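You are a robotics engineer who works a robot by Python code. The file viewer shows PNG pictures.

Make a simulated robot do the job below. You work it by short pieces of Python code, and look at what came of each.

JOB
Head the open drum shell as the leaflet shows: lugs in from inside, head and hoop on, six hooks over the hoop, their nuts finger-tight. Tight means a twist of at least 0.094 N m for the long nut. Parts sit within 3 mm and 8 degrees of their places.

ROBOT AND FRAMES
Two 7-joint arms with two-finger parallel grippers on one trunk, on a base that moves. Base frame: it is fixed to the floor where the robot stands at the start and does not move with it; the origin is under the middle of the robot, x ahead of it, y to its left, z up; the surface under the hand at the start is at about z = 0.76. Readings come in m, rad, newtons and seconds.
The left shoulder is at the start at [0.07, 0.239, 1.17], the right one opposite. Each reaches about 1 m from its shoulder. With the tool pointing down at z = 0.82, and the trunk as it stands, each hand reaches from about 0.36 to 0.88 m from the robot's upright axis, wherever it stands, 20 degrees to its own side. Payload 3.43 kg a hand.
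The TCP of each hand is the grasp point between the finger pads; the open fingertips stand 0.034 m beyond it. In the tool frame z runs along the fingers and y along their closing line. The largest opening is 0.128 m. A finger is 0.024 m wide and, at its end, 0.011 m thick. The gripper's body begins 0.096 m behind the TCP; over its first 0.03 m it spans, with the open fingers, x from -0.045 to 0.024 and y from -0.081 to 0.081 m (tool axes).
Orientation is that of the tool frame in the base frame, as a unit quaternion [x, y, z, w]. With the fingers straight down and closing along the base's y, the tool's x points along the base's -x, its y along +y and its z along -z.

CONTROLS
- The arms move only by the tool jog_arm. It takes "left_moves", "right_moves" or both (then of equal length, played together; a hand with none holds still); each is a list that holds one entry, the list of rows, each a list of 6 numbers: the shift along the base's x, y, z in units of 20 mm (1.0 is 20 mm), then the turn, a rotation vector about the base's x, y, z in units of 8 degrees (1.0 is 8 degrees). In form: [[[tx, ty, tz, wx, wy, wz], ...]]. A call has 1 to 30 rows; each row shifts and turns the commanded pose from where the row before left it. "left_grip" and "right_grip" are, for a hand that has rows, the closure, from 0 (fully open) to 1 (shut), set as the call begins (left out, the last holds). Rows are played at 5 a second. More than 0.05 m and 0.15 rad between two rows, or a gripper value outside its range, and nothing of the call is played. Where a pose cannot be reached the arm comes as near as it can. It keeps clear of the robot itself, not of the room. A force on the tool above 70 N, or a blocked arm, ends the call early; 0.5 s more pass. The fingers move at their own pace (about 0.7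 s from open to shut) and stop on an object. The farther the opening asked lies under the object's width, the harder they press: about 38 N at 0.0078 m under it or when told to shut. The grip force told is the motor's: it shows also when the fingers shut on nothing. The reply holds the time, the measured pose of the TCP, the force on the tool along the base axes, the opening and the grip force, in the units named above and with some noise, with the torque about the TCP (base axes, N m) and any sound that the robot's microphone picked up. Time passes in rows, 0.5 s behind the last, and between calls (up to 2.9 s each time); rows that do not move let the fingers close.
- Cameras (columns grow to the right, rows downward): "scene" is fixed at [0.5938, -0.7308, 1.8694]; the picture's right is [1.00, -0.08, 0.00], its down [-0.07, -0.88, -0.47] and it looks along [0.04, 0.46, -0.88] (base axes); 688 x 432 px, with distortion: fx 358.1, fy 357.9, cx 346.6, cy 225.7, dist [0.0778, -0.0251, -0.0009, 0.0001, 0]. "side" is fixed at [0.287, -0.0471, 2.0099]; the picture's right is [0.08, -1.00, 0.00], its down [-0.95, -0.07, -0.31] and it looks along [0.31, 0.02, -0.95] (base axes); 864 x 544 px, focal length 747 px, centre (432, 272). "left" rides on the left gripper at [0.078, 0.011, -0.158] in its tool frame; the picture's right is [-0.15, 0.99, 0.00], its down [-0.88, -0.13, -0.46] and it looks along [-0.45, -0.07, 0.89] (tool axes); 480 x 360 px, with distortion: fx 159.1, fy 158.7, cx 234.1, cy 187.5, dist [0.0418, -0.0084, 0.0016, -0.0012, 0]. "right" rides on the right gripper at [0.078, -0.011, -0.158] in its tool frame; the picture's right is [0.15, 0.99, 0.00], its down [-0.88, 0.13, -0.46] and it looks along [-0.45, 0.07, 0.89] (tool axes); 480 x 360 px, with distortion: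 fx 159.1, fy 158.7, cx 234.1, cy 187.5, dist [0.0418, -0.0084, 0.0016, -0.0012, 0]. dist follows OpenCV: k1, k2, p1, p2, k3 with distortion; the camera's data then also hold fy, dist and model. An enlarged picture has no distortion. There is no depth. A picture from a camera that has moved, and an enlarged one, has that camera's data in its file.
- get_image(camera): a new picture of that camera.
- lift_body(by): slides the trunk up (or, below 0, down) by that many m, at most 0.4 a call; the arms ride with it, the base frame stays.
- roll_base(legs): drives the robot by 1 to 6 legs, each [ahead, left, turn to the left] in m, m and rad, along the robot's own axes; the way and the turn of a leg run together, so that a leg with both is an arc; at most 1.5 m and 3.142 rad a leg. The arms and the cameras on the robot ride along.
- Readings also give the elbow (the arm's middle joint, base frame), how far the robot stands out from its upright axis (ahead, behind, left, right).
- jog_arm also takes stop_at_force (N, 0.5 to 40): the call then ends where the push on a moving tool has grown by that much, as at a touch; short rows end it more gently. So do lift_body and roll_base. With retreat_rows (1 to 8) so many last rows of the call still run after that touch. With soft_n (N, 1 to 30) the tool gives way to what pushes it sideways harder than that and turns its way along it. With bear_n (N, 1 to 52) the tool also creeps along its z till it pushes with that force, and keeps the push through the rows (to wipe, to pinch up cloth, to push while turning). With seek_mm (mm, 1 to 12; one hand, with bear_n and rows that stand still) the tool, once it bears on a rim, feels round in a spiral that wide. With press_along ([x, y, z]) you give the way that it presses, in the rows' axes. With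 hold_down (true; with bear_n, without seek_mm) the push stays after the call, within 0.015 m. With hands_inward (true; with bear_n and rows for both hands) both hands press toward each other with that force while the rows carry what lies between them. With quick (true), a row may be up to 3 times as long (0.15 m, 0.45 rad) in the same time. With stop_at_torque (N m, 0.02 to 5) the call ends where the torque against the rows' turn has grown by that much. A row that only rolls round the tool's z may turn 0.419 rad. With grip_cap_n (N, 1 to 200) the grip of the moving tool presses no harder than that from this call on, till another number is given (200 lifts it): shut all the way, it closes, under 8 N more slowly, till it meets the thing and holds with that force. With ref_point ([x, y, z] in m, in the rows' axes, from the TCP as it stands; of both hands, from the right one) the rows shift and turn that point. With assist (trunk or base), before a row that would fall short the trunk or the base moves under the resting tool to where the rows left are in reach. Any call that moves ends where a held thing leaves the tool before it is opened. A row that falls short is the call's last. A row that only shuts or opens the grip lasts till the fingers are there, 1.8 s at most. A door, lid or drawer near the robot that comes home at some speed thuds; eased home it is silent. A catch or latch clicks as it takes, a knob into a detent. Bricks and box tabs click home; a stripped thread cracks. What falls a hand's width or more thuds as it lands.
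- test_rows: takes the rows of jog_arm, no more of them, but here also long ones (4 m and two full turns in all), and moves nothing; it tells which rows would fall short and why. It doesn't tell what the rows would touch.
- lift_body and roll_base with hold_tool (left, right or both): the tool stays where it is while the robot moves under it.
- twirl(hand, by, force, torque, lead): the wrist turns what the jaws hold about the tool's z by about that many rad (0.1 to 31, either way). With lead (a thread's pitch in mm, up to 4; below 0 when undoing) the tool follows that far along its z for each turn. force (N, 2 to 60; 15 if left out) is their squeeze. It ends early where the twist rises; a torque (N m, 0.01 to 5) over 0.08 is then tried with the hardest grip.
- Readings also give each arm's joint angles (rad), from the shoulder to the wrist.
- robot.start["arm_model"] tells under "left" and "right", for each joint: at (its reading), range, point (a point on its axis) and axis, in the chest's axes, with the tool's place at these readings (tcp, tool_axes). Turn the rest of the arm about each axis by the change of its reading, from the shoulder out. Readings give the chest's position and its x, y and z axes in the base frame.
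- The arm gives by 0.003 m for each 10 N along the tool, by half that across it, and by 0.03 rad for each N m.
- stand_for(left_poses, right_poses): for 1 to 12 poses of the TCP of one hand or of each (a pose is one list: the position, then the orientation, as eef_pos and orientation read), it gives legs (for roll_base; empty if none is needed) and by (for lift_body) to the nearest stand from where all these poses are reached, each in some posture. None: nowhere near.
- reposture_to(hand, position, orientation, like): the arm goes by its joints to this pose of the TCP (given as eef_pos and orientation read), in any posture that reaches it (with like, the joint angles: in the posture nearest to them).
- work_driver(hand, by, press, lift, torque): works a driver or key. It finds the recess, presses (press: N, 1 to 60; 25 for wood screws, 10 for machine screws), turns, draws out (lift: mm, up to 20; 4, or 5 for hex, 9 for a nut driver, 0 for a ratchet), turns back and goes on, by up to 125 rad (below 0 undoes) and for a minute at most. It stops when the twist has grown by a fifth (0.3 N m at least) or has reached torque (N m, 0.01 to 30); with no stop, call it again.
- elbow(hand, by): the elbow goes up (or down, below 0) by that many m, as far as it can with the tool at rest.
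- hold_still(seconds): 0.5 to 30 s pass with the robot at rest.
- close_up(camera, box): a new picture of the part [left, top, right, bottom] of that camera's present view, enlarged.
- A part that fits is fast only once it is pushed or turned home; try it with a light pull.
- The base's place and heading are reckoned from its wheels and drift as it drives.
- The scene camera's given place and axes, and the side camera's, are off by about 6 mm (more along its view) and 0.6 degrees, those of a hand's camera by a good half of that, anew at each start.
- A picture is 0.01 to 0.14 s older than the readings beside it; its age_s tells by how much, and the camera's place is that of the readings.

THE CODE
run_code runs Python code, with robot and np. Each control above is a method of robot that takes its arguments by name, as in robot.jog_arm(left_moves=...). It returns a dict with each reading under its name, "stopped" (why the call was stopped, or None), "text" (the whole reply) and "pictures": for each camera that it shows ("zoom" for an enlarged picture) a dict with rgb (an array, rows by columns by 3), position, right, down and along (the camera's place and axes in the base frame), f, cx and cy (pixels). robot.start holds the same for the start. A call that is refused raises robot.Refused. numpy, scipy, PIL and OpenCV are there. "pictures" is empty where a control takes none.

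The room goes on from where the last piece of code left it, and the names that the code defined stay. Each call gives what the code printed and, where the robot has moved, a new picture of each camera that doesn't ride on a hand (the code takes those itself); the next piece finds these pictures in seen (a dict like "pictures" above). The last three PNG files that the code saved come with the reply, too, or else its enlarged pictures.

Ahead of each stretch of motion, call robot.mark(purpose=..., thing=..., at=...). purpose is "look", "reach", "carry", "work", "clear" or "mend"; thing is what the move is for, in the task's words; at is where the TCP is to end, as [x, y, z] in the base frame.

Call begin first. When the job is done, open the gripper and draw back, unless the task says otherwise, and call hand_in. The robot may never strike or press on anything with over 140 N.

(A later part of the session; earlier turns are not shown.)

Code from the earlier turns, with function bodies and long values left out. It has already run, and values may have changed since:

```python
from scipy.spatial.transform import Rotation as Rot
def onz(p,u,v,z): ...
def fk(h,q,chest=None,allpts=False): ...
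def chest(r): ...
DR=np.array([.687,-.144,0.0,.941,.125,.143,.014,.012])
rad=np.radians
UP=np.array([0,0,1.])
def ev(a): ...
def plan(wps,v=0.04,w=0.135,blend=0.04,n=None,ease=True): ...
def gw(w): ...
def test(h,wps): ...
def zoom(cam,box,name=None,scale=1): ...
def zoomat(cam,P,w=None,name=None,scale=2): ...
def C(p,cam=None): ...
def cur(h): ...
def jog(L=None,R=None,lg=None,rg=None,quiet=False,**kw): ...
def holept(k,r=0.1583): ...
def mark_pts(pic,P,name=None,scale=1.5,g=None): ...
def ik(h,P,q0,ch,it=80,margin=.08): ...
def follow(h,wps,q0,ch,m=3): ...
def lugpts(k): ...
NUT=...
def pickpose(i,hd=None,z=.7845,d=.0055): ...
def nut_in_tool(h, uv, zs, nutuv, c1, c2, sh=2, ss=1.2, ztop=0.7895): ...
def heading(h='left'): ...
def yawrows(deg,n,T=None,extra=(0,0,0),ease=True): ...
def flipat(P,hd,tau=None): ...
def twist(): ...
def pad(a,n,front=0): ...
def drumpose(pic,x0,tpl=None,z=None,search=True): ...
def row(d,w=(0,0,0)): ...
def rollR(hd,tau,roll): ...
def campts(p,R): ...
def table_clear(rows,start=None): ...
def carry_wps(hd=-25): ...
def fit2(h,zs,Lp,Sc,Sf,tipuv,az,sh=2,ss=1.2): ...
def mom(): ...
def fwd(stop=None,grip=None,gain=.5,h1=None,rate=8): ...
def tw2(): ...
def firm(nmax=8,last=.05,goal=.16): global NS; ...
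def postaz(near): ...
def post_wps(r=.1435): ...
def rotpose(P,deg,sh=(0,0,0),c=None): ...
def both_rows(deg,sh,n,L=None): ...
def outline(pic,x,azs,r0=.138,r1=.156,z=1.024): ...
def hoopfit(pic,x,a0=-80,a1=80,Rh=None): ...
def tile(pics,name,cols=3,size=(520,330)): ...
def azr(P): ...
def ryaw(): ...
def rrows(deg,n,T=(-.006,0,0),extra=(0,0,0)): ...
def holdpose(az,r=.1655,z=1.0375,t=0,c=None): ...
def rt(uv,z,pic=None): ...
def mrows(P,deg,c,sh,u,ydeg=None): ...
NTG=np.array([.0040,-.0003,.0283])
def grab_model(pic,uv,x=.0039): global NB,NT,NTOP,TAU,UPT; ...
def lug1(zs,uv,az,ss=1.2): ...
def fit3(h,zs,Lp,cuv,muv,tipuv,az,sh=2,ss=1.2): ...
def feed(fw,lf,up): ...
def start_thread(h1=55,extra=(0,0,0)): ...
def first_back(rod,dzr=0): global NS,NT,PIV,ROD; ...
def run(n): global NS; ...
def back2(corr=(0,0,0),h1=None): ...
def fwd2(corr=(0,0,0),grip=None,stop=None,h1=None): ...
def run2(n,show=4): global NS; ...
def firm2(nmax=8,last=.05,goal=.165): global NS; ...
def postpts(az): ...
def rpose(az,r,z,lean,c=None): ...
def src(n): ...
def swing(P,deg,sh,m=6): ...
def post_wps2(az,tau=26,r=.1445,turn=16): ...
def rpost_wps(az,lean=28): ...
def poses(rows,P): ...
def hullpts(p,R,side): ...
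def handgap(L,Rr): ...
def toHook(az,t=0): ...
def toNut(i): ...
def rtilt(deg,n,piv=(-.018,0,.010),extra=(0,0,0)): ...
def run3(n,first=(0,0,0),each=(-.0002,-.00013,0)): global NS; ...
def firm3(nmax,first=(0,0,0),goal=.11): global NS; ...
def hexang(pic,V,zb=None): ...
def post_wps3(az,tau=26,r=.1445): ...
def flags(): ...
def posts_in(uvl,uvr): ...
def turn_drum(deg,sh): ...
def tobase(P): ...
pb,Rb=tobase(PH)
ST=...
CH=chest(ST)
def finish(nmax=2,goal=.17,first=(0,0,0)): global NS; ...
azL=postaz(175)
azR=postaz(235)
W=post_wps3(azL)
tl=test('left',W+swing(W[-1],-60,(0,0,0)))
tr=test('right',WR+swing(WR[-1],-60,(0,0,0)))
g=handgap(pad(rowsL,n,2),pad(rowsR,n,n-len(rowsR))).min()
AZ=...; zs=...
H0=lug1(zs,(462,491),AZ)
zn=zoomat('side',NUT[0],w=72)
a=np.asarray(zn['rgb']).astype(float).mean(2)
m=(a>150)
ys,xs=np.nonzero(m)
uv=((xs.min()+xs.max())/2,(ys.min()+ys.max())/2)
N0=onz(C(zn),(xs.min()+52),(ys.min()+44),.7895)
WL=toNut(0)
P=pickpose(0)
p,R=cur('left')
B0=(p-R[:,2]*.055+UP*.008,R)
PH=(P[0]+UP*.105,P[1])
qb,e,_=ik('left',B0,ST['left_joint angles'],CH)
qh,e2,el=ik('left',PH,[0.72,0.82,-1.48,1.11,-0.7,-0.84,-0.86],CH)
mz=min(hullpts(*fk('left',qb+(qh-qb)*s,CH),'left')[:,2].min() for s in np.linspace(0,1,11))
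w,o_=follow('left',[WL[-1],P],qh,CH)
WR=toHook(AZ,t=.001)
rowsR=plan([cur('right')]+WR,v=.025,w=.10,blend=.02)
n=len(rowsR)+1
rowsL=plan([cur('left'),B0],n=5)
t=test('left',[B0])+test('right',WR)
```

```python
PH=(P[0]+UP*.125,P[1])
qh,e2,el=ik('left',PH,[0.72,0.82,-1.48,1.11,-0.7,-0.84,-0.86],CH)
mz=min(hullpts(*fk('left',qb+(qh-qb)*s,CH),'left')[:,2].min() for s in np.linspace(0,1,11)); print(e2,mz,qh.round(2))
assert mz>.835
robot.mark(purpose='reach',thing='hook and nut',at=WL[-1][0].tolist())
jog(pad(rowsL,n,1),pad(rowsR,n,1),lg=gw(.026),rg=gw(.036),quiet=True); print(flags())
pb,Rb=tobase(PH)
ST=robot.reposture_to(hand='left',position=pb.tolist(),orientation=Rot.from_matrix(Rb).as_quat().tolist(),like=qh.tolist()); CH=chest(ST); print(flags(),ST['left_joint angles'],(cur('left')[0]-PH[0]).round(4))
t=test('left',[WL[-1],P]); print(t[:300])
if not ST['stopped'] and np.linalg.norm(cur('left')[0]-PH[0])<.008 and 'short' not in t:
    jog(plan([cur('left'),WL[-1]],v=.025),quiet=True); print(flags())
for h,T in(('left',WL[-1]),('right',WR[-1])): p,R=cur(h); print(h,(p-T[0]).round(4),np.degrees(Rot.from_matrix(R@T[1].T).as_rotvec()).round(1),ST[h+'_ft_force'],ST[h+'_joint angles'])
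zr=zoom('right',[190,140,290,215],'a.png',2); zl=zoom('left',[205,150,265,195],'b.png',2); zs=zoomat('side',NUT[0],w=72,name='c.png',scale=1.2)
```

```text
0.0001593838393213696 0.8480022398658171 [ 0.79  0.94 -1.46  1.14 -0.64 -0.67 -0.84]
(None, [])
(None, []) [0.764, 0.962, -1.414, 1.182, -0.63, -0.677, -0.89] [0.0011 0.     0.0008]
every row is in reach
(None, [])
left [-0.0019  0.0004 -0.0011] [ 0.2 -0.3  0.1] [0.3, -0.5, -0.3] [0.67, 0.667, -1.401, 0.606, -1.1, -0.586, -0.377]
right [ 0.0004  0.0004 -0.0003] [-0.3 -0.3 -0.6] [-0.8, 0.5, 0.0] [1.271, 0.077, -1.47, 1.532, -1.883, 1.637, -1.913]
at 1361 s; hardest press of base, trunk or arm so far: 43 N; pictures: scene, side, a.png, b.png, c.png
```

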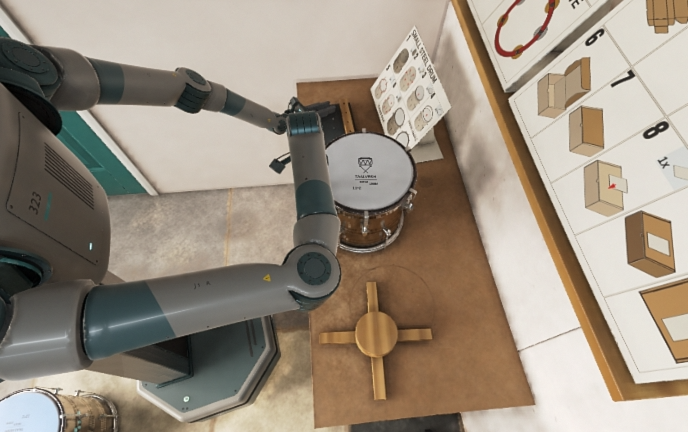

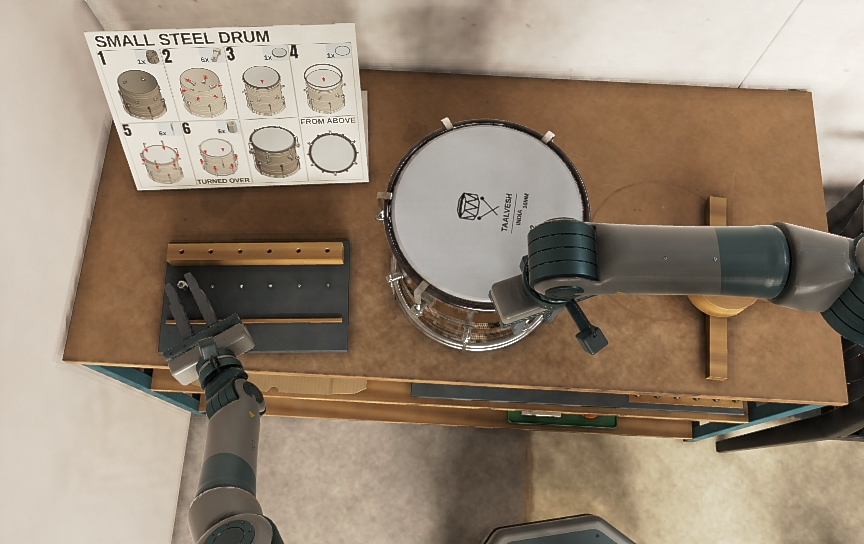

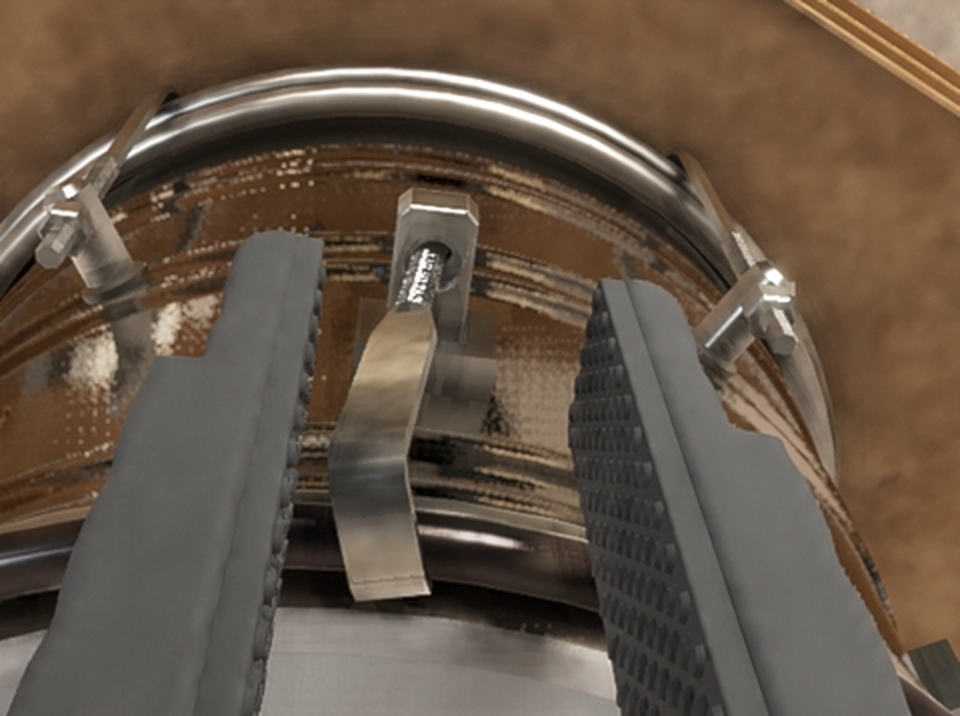

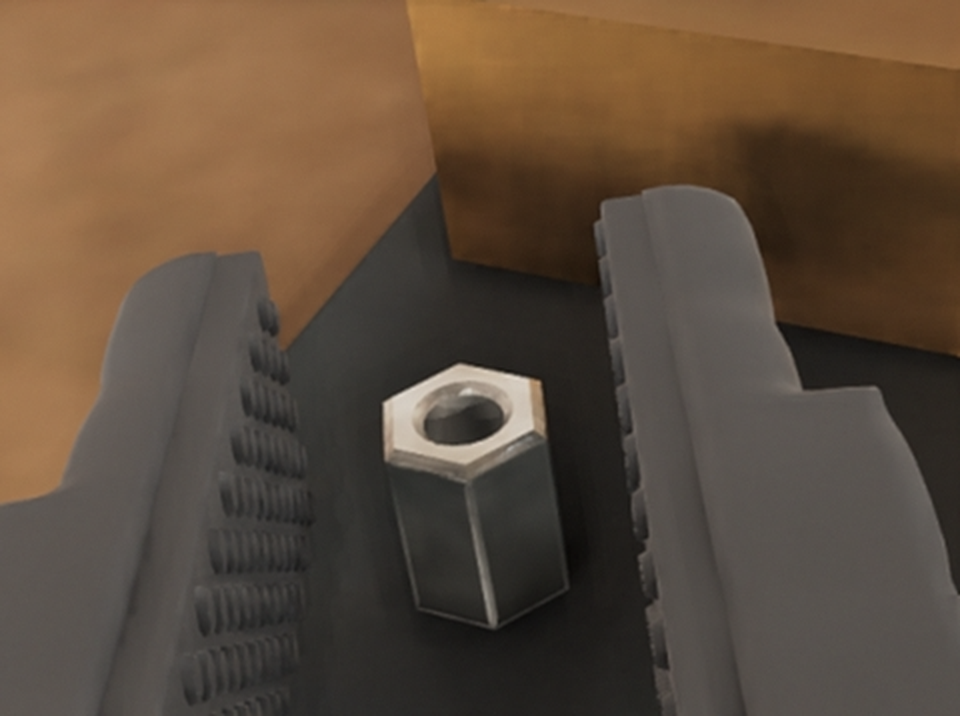

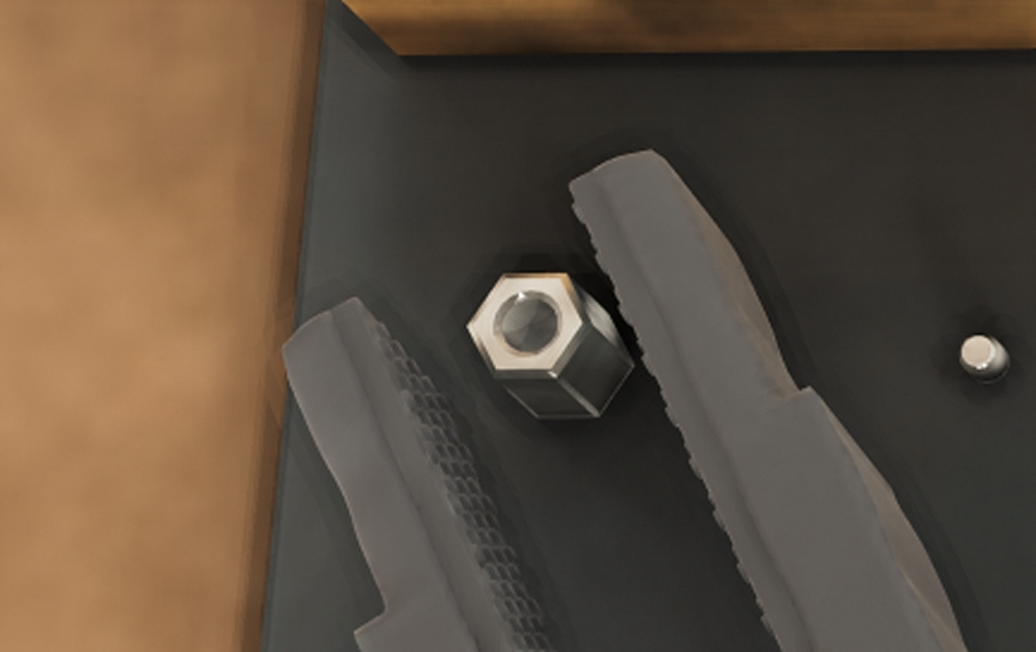

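```python
x,N,T=nut_in_tool(zl,(464,413),zs,(528,324),(357,298),(571,184))
hr=rt((434,266),.9457,zr); print(hr)
dl=cur('left')[1]@(T-NTG+[0,0,-.0005]); dr=cur('right')[1]@np.array([-.001,hr[1]/1000,0.0003]); print(dl.round(4))
robot.mark(purpose='reach',thing='hook and nut',at=(cur('left')[0]+dl).tolist())
jog([row(dl*.55),row(dl*.45)],[row(dr*.55),row(dr*.45)],quiet=True); print(ST['left_ft_force'],ST['right_ft_force'],flags())
zl=zoom('left',[205,150,265,195]); zr=zoom('right',[190,140,290,215]); tile([zl,zr],'c.png',2,(640,480))
if np.linalg.norm(ST['left_ft_force'])<2.5:
    jog(np.zeros((3,6)),np.zeros((3,6)),lg=gw(.0075),rg=1,quiet=True)
for h in('left','right'): print(h,cur(h)[0].round(4),ST.get(h+'_mean force'),ST[h+'_ft_torque'],ST[h+'_gripper_width'],ST[h+'_gripper_force'])
zr=zoom('right',[190,140,290,215],'a.png',2); zl=zoom('left',[205,150,265,195],'b.png',2)
```

```text
tcp err [ 0.0011 -0.0017 -0.0006] res mm [-0.03  0.03 -0.61  0.25 -0.5  -0.01] nut top in tool [-0.003   0.0006  0.0304] low corner z 0.7802 tilt 15.78 roll 0.01
[-10.5  -0.5  91.5]
[ 0.0003 -0.0009 -0.0072]
[0.3, -0.3, 1.0] [-0.4, 0.5, 1.2] (None, [])
left [0.5992 0.3888 0.7928] [-0.44, -0.01, 1.19] [0.05, -0.06, 0.01] 0.0122 20.6
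right [ 0.5515 -0.1657  1.0365] [-0.12, -0.23, 0.01] [-0.04, -0.03, 0.02] 0.009 38.0
at 1363 s; hardest press of base, trunk or arm so far: 43 N; pictures: scene, side, c.png, a.png, b.png
```

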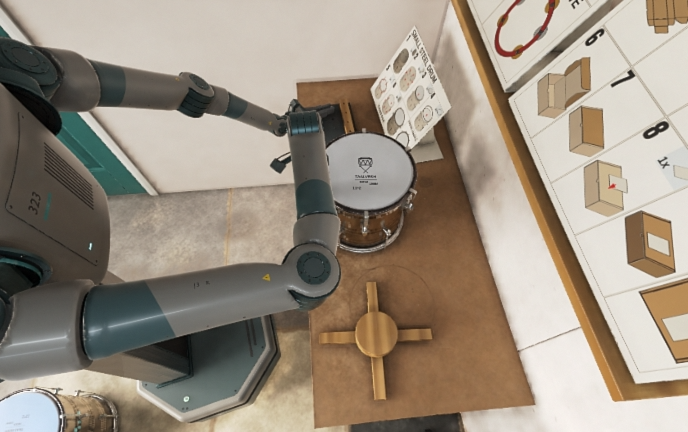

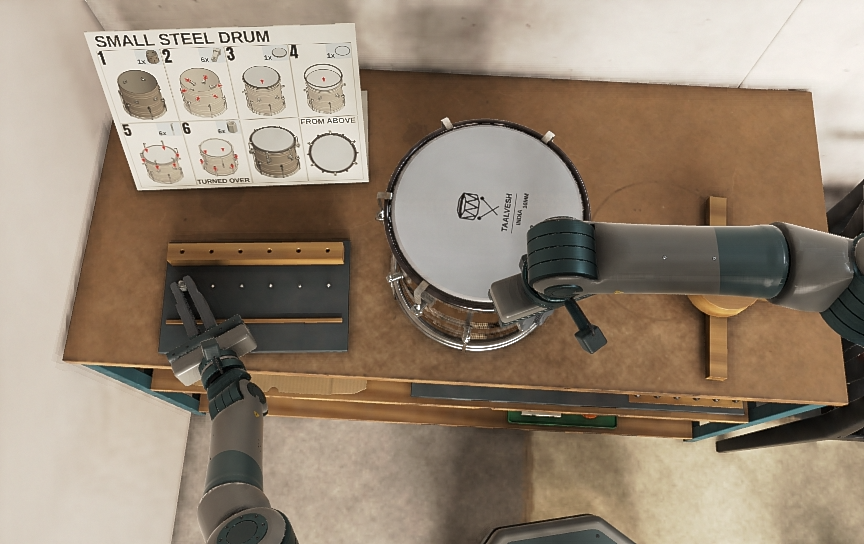

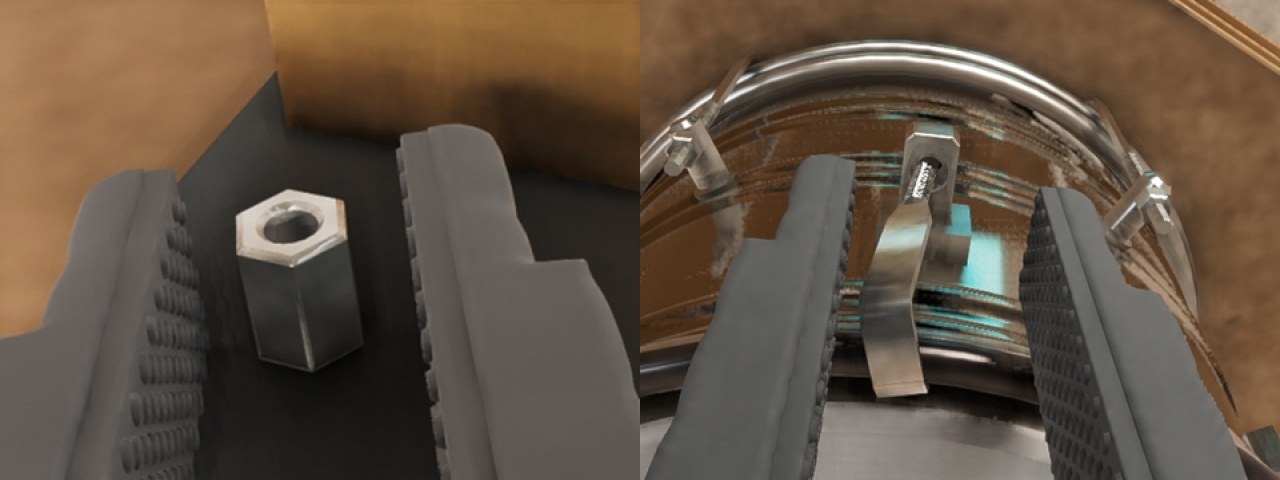

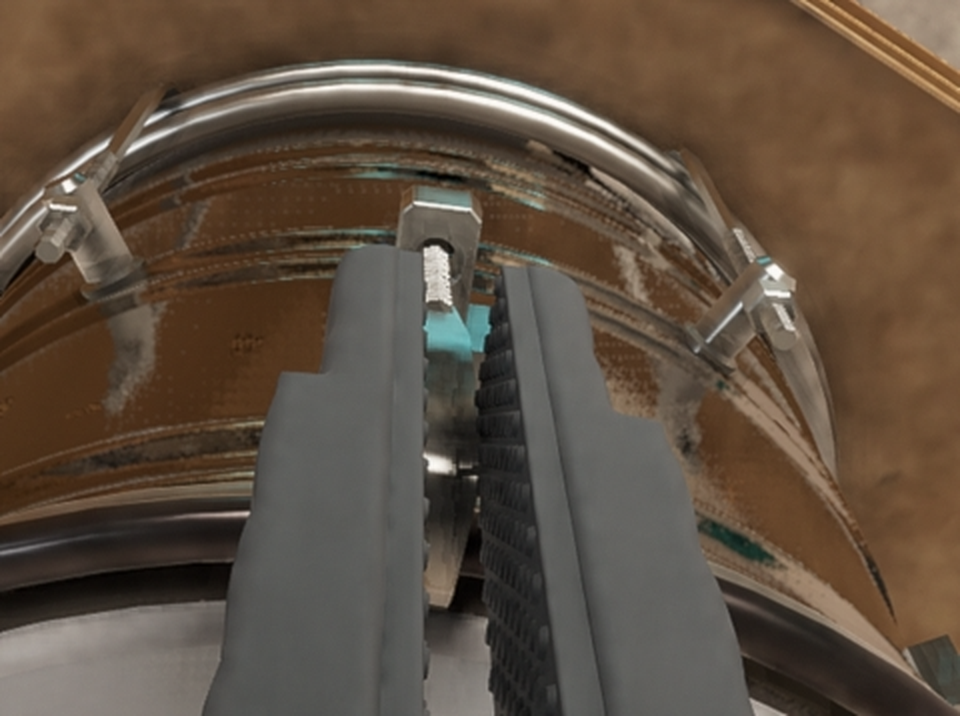

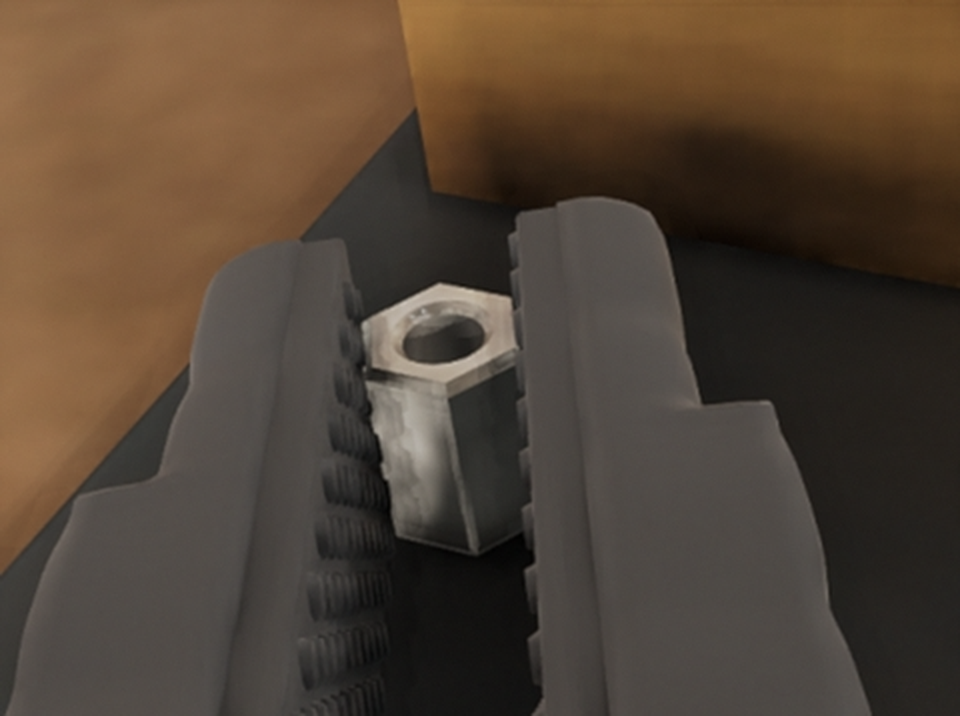

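```python
grab_model(zl,(442,333),x=.0039)
AX=(H0+ev(rad(AZ))*.0018)*[1,1,0]+[0,.001,0]
Wc=carry_wps(-16); rowsL=plan([cur('left')]+Wc,v=.036,w=.145,blend=.03); print(len(rowsL),table_clear(rowsL).min())
rowsR=pad(rtilt(2.5,5,extra=(0,0,-.0007))+rrows(3.5,5,T=(-.009,0,0)),len(rowsL),1)
print(handgap(rowsL,rowsR).min()); t=test('left',Wc+[flipat(AX+UP*.935,rad(15)),flipat(AX+UP*.935,rad(47))]); print(t[:300])
if 'short' not in t:
    robot.mark(purpose='carry',thing='nut',at=Wc[-1][0].tolist())
    jog(rowsL,rowsR,quiet=True)
print(flags())
for h in('left','right'): print(h,cur(h)[0].round(4),ST[h+'_ft_force'],ST[h+'_ft_torque'],ST[h+'_gripper_width'],ST[h+'_joint angles'])
print(heading(),(cur('left')[0]-Wc[-1][0]).round(4))
zr=zoom('right',[190,140,290,215],'a.png',2); zl=zoom('left',[205,160,265,205],'b.png',2); zs=zoomat('side',AX+UP*.95,w=72,name='c.png',scale=1.2)
```

```text
NB [-0.0134  0.      0.0351] tau 15.7
27 0.011
0.088
every row is in reach
(None, [])
left [ 0.5323 -0.1579  0.8934] [-0.3, 0.1, 0.0] [-0.02, 0.02, 0.0] 0.0122 [0.396, 0.571, -1.457, 1.431, -1.876, -1.051, 2.536]
right [ 0.5528 -0.1674  1.0376] [1.3, 0.5, 3.4] [0.05, -0.07, 0.02] 0.0089 [1.274, 0.066, -1.466, 1.48, -1.836, 1.644, -2.007]
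-15.960890458762082 [ 0.0015 -0.0016  0.0003]
at 1370 s; hardest press of base, trunk or arm so far: 43 N; pictures: scene, side, a.png, b.png, c.png
```

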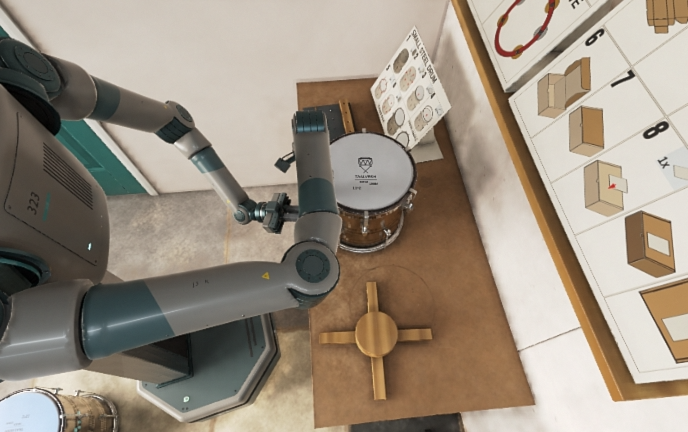

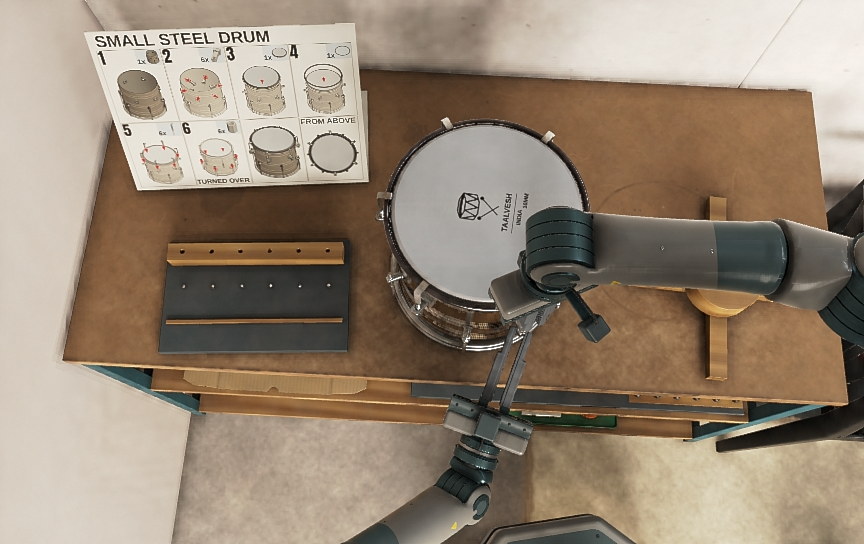

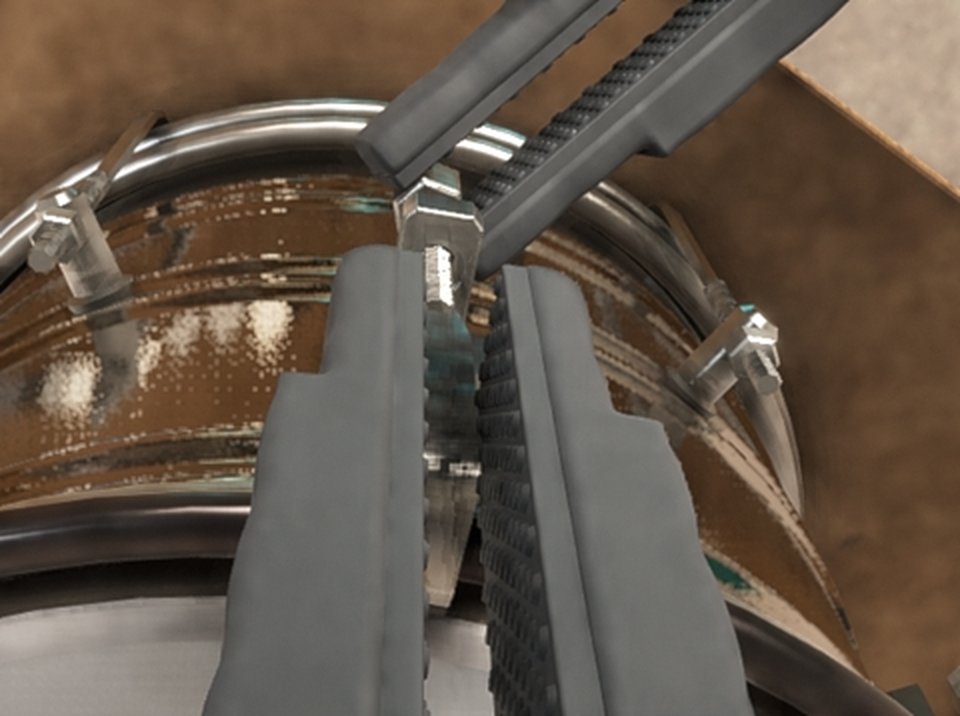

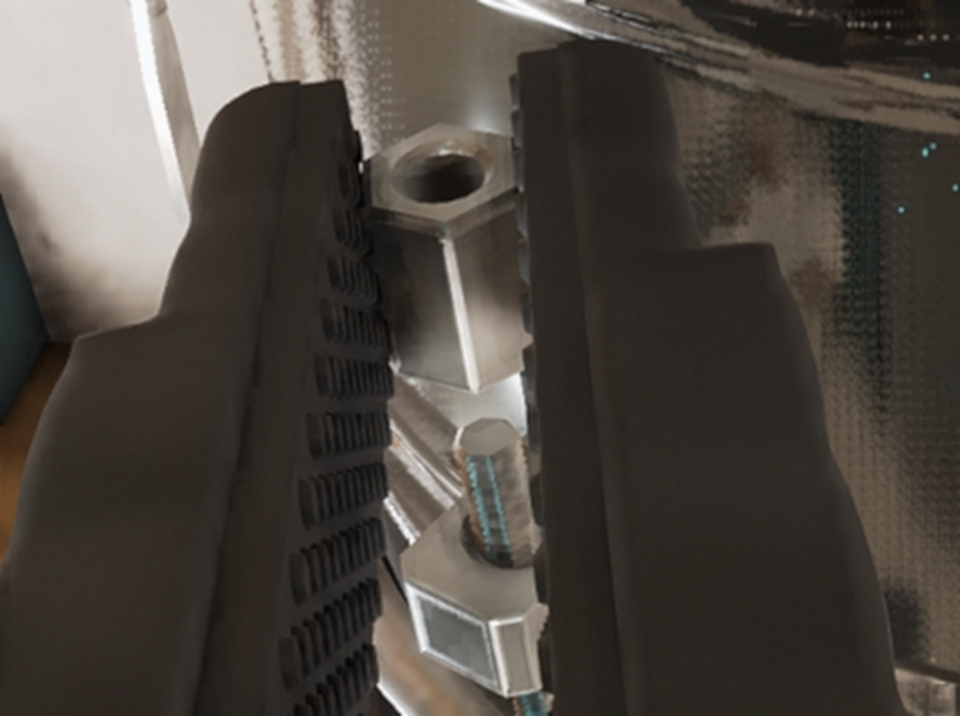

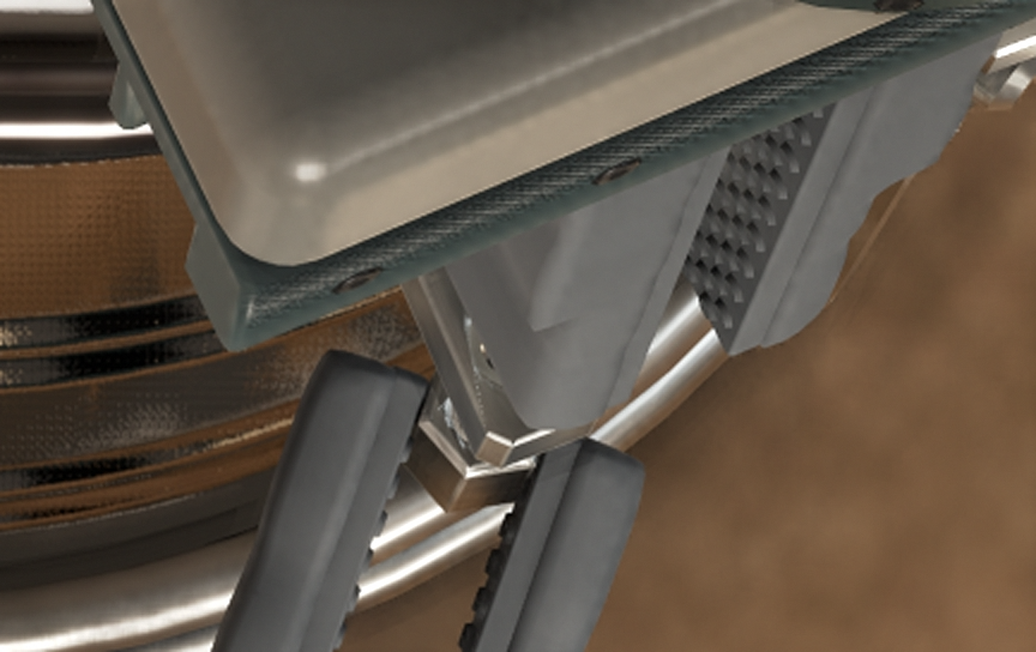

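```python
x,H,D=fit3(zl,zs,[(1,1,(410,586)),(-1,1,(492,621)),(1,0,(421,650)),(-1,0,(505,696))],(513,442),(483,413),(487,437),AZ)
a=ev(rad(heading())); fw,lf,up=D@a*1e3,D@np.cross(UP,a)*1e3,D[2]*1e3; print(fw,lf,up)
if abs(fw)<3 and abs(lf)<3.5:
    feed(fw,lf,up)
    zl=zoom('left',[205,160,265,205],'b.png',2); zs=zoomat('side',AX+UP*.95,w=72,name='c.png',scale=1.2)
    print(robot.test_rows(left_moves=[yawrows(47-heading(),13).tolist()])['text'][:300])
```

```text
hole [ 0.5596 -0.1655  0.9457] tcp err [-0.0019  0.0005 -0.0028] res [-0.9  -0.54 -0.36  0.16 -0.22  0.56 -0.09  0.21  0.84  0.44] 
rod tip [ 0.5596 -0.1656  0.9237] at z .923 [ 0.5589 -0.1653  0.923 ] mouth [ 0.5594 -0.1658  0.913 ]
  fwd 0.2 left 0.3 up 10.7
  fwd -0.6 left 0.4 up 10.0
-0.23197003250004303 0.33214395463542856 10.331192551386149
moved [-0.0009  0.0014  0.0193] mouth [ 0.5604 -0.1647  0.9352] FL [-0.8, -0.5, -0.9] [0.001 0.002 0.021] FR [-0.4, 0.8, -0.4] stopped in row 11 (left hand): the force on the tool changed by as much as was asked; the commanded pose now lies on the row's line, as far along as the tool got
every row is in reach
at 1372 s; hardest press of base, trunk or arm so far: 43 N; pictures: scene, side, b.png, c.png
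```

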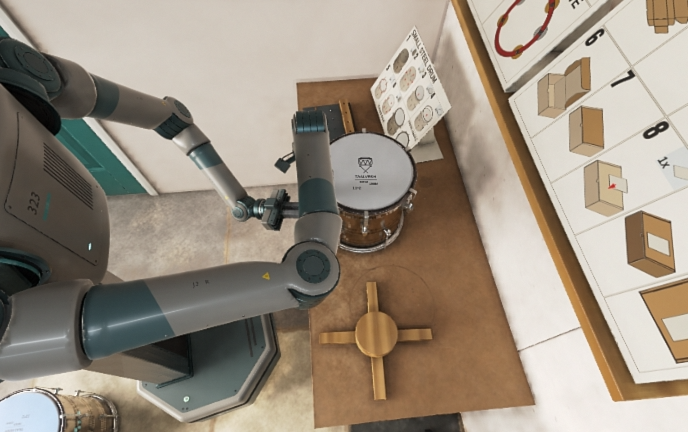

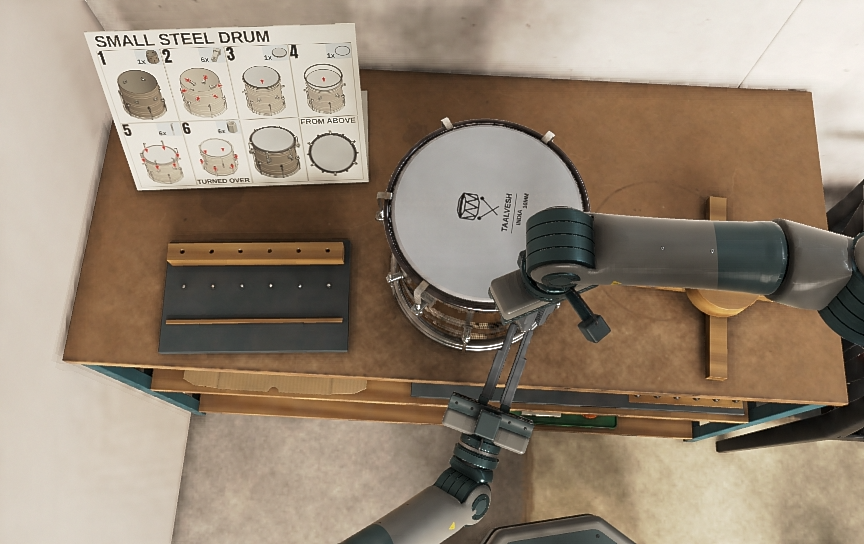

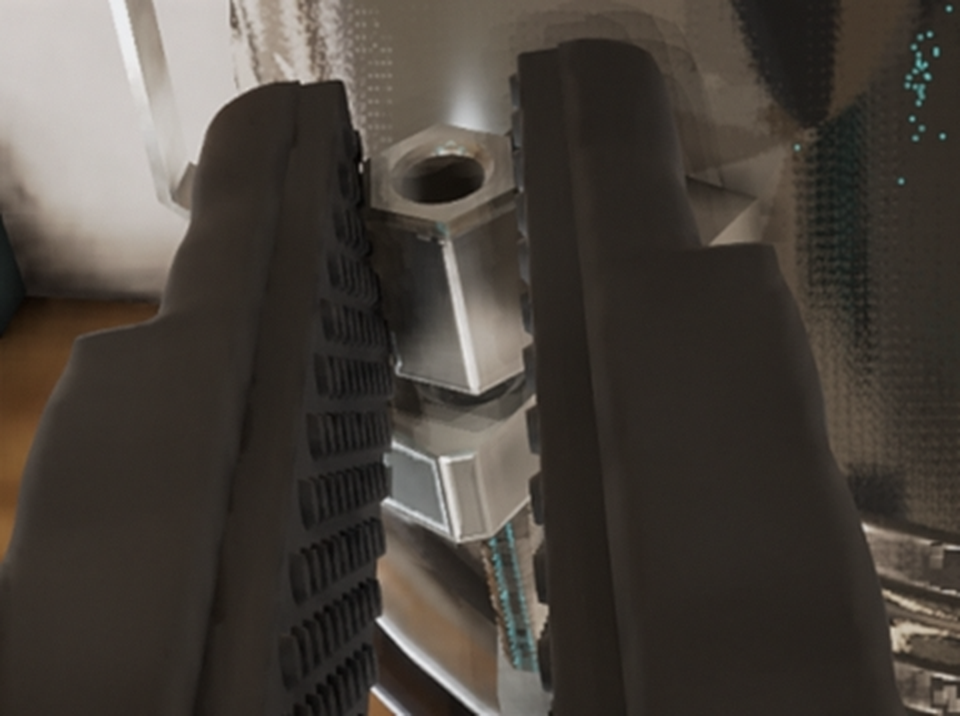

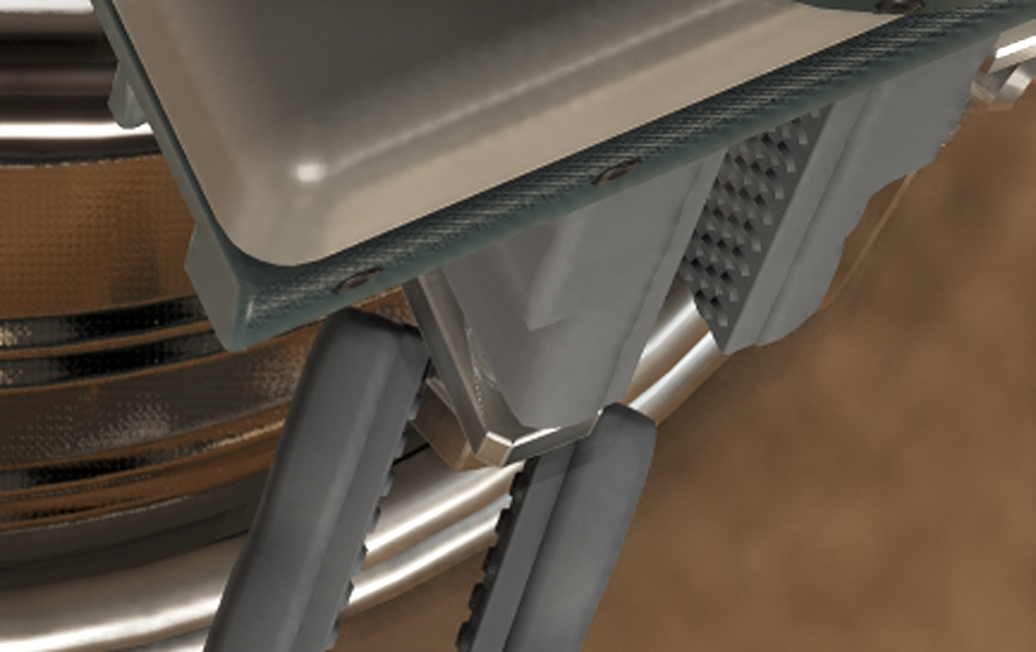

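```python
start_thread(47)
print(ST['left_joint angles'],ST['left_elbow'],ST['hardest press of base, trunk or arm so far'])
zl=zoom('left',[205,160,265,205],'b.png',2); zs=zoomat('side',AX+UP*.95,w=72,name='c.png',scale=1.2); zr=zoom('right',[190,140,290,215],'a.png',2)
```

```text
hd 47.3 mouth [ 0.5597 -0.1635  0.9363] [-0.0006  0.0012  0.0011] FL [-0.5  1.7 -2.8] [-0.08  -0.026 -0.036] FR [0.4, -1.7, 2.2] None
pull [ 0.0016 -0.0007 -0.0008] [-0.75, 0.65, 5.62] [-0.049  0.062  0.03 ] [0.84, -0.62, -0.82]
[0.213, -0.03, -1.018, 1.143, -1.672, -1.641, 1.847] [0.1483, -0.15, 0.9739] 43 N
at 1377 s; hardest press of base, trunk or arm so far: 43 N; pictures: scene, side, b.png, c.png, a.png
```

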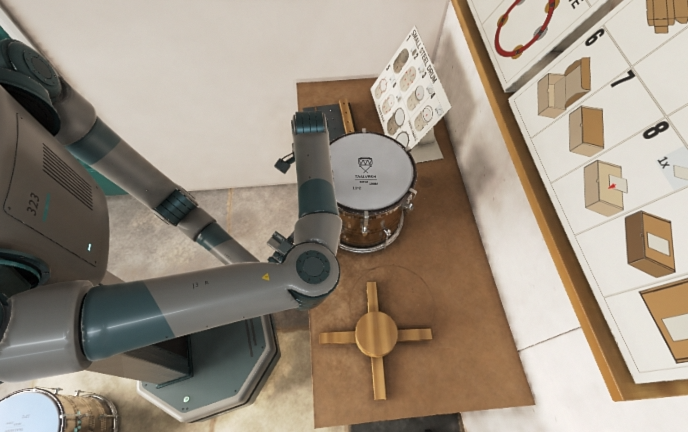

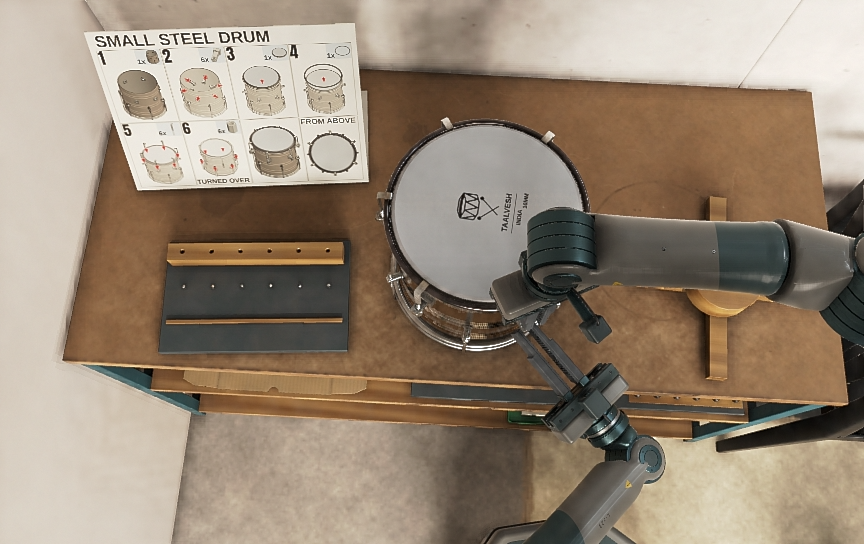

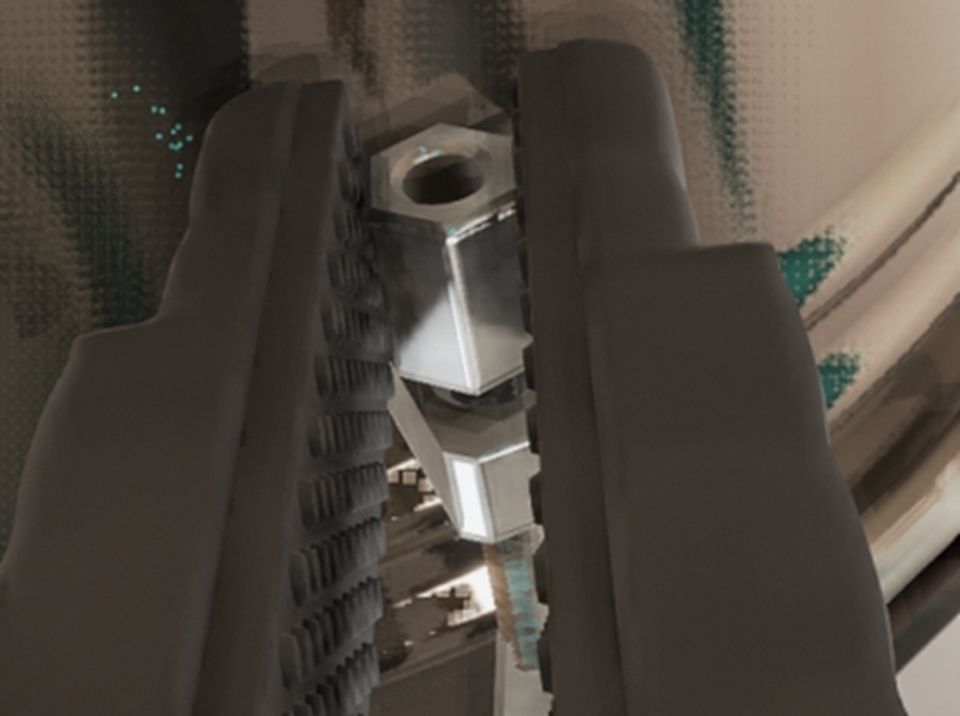

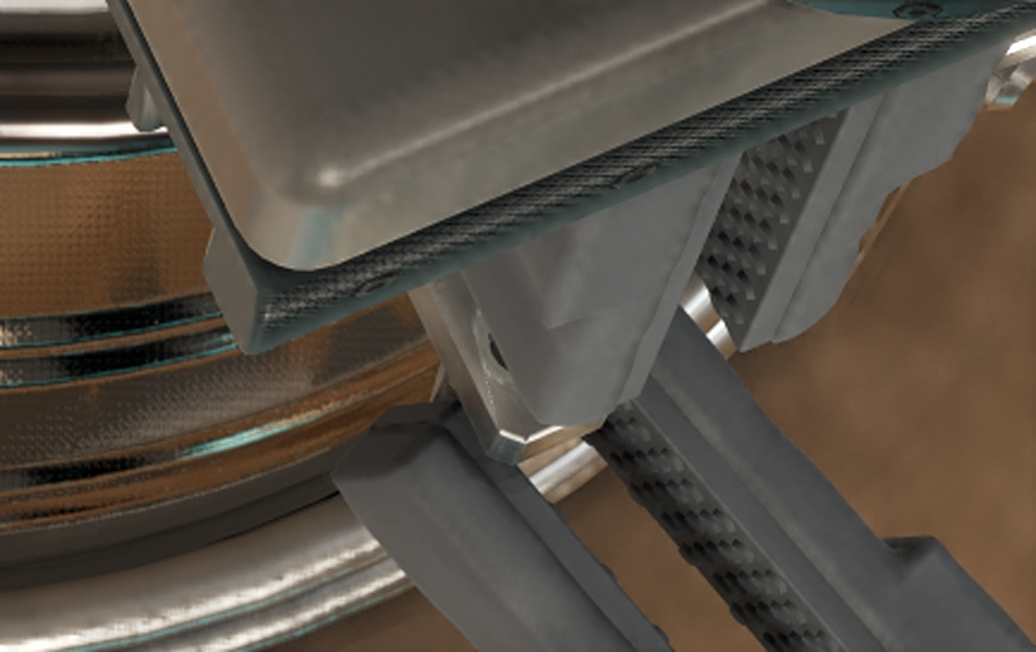

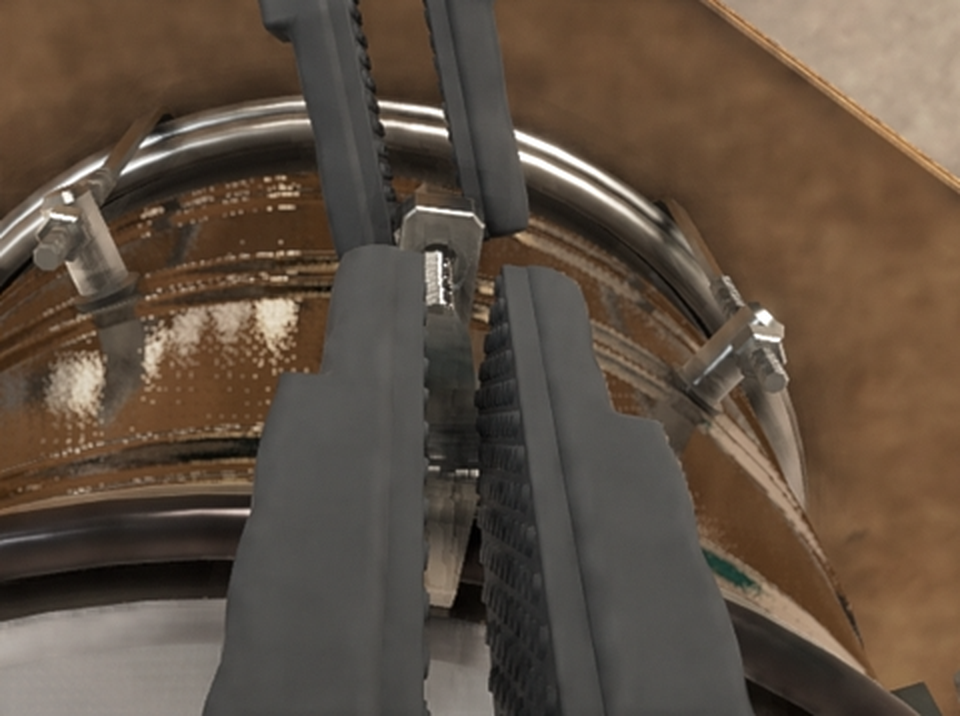

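```python
HOLD=cur('right')
first_back((0.5600,-0.1646,0.9180))
zl=zoom('left',[205,160,265,205],'b.png',2); zs=zoomat('side',AX+UP*.95,w=72,name='c.png',scale=1.2)
```

```text
[-0.0019 -0.003  -0.0001]
back hd -13.1 nut [-0.1  1.8 -1.9] FL [0.1 0.  0. ] Tz 0.009 w 0.0183 | R [-0.2 -0.5 -0.9] [0.3, 0.8, 0.1] -0.05  []
at 1379 s; hardest press of base, trunk or arm so far: 43 N; pictures: scene, side, b.png, c.png
```

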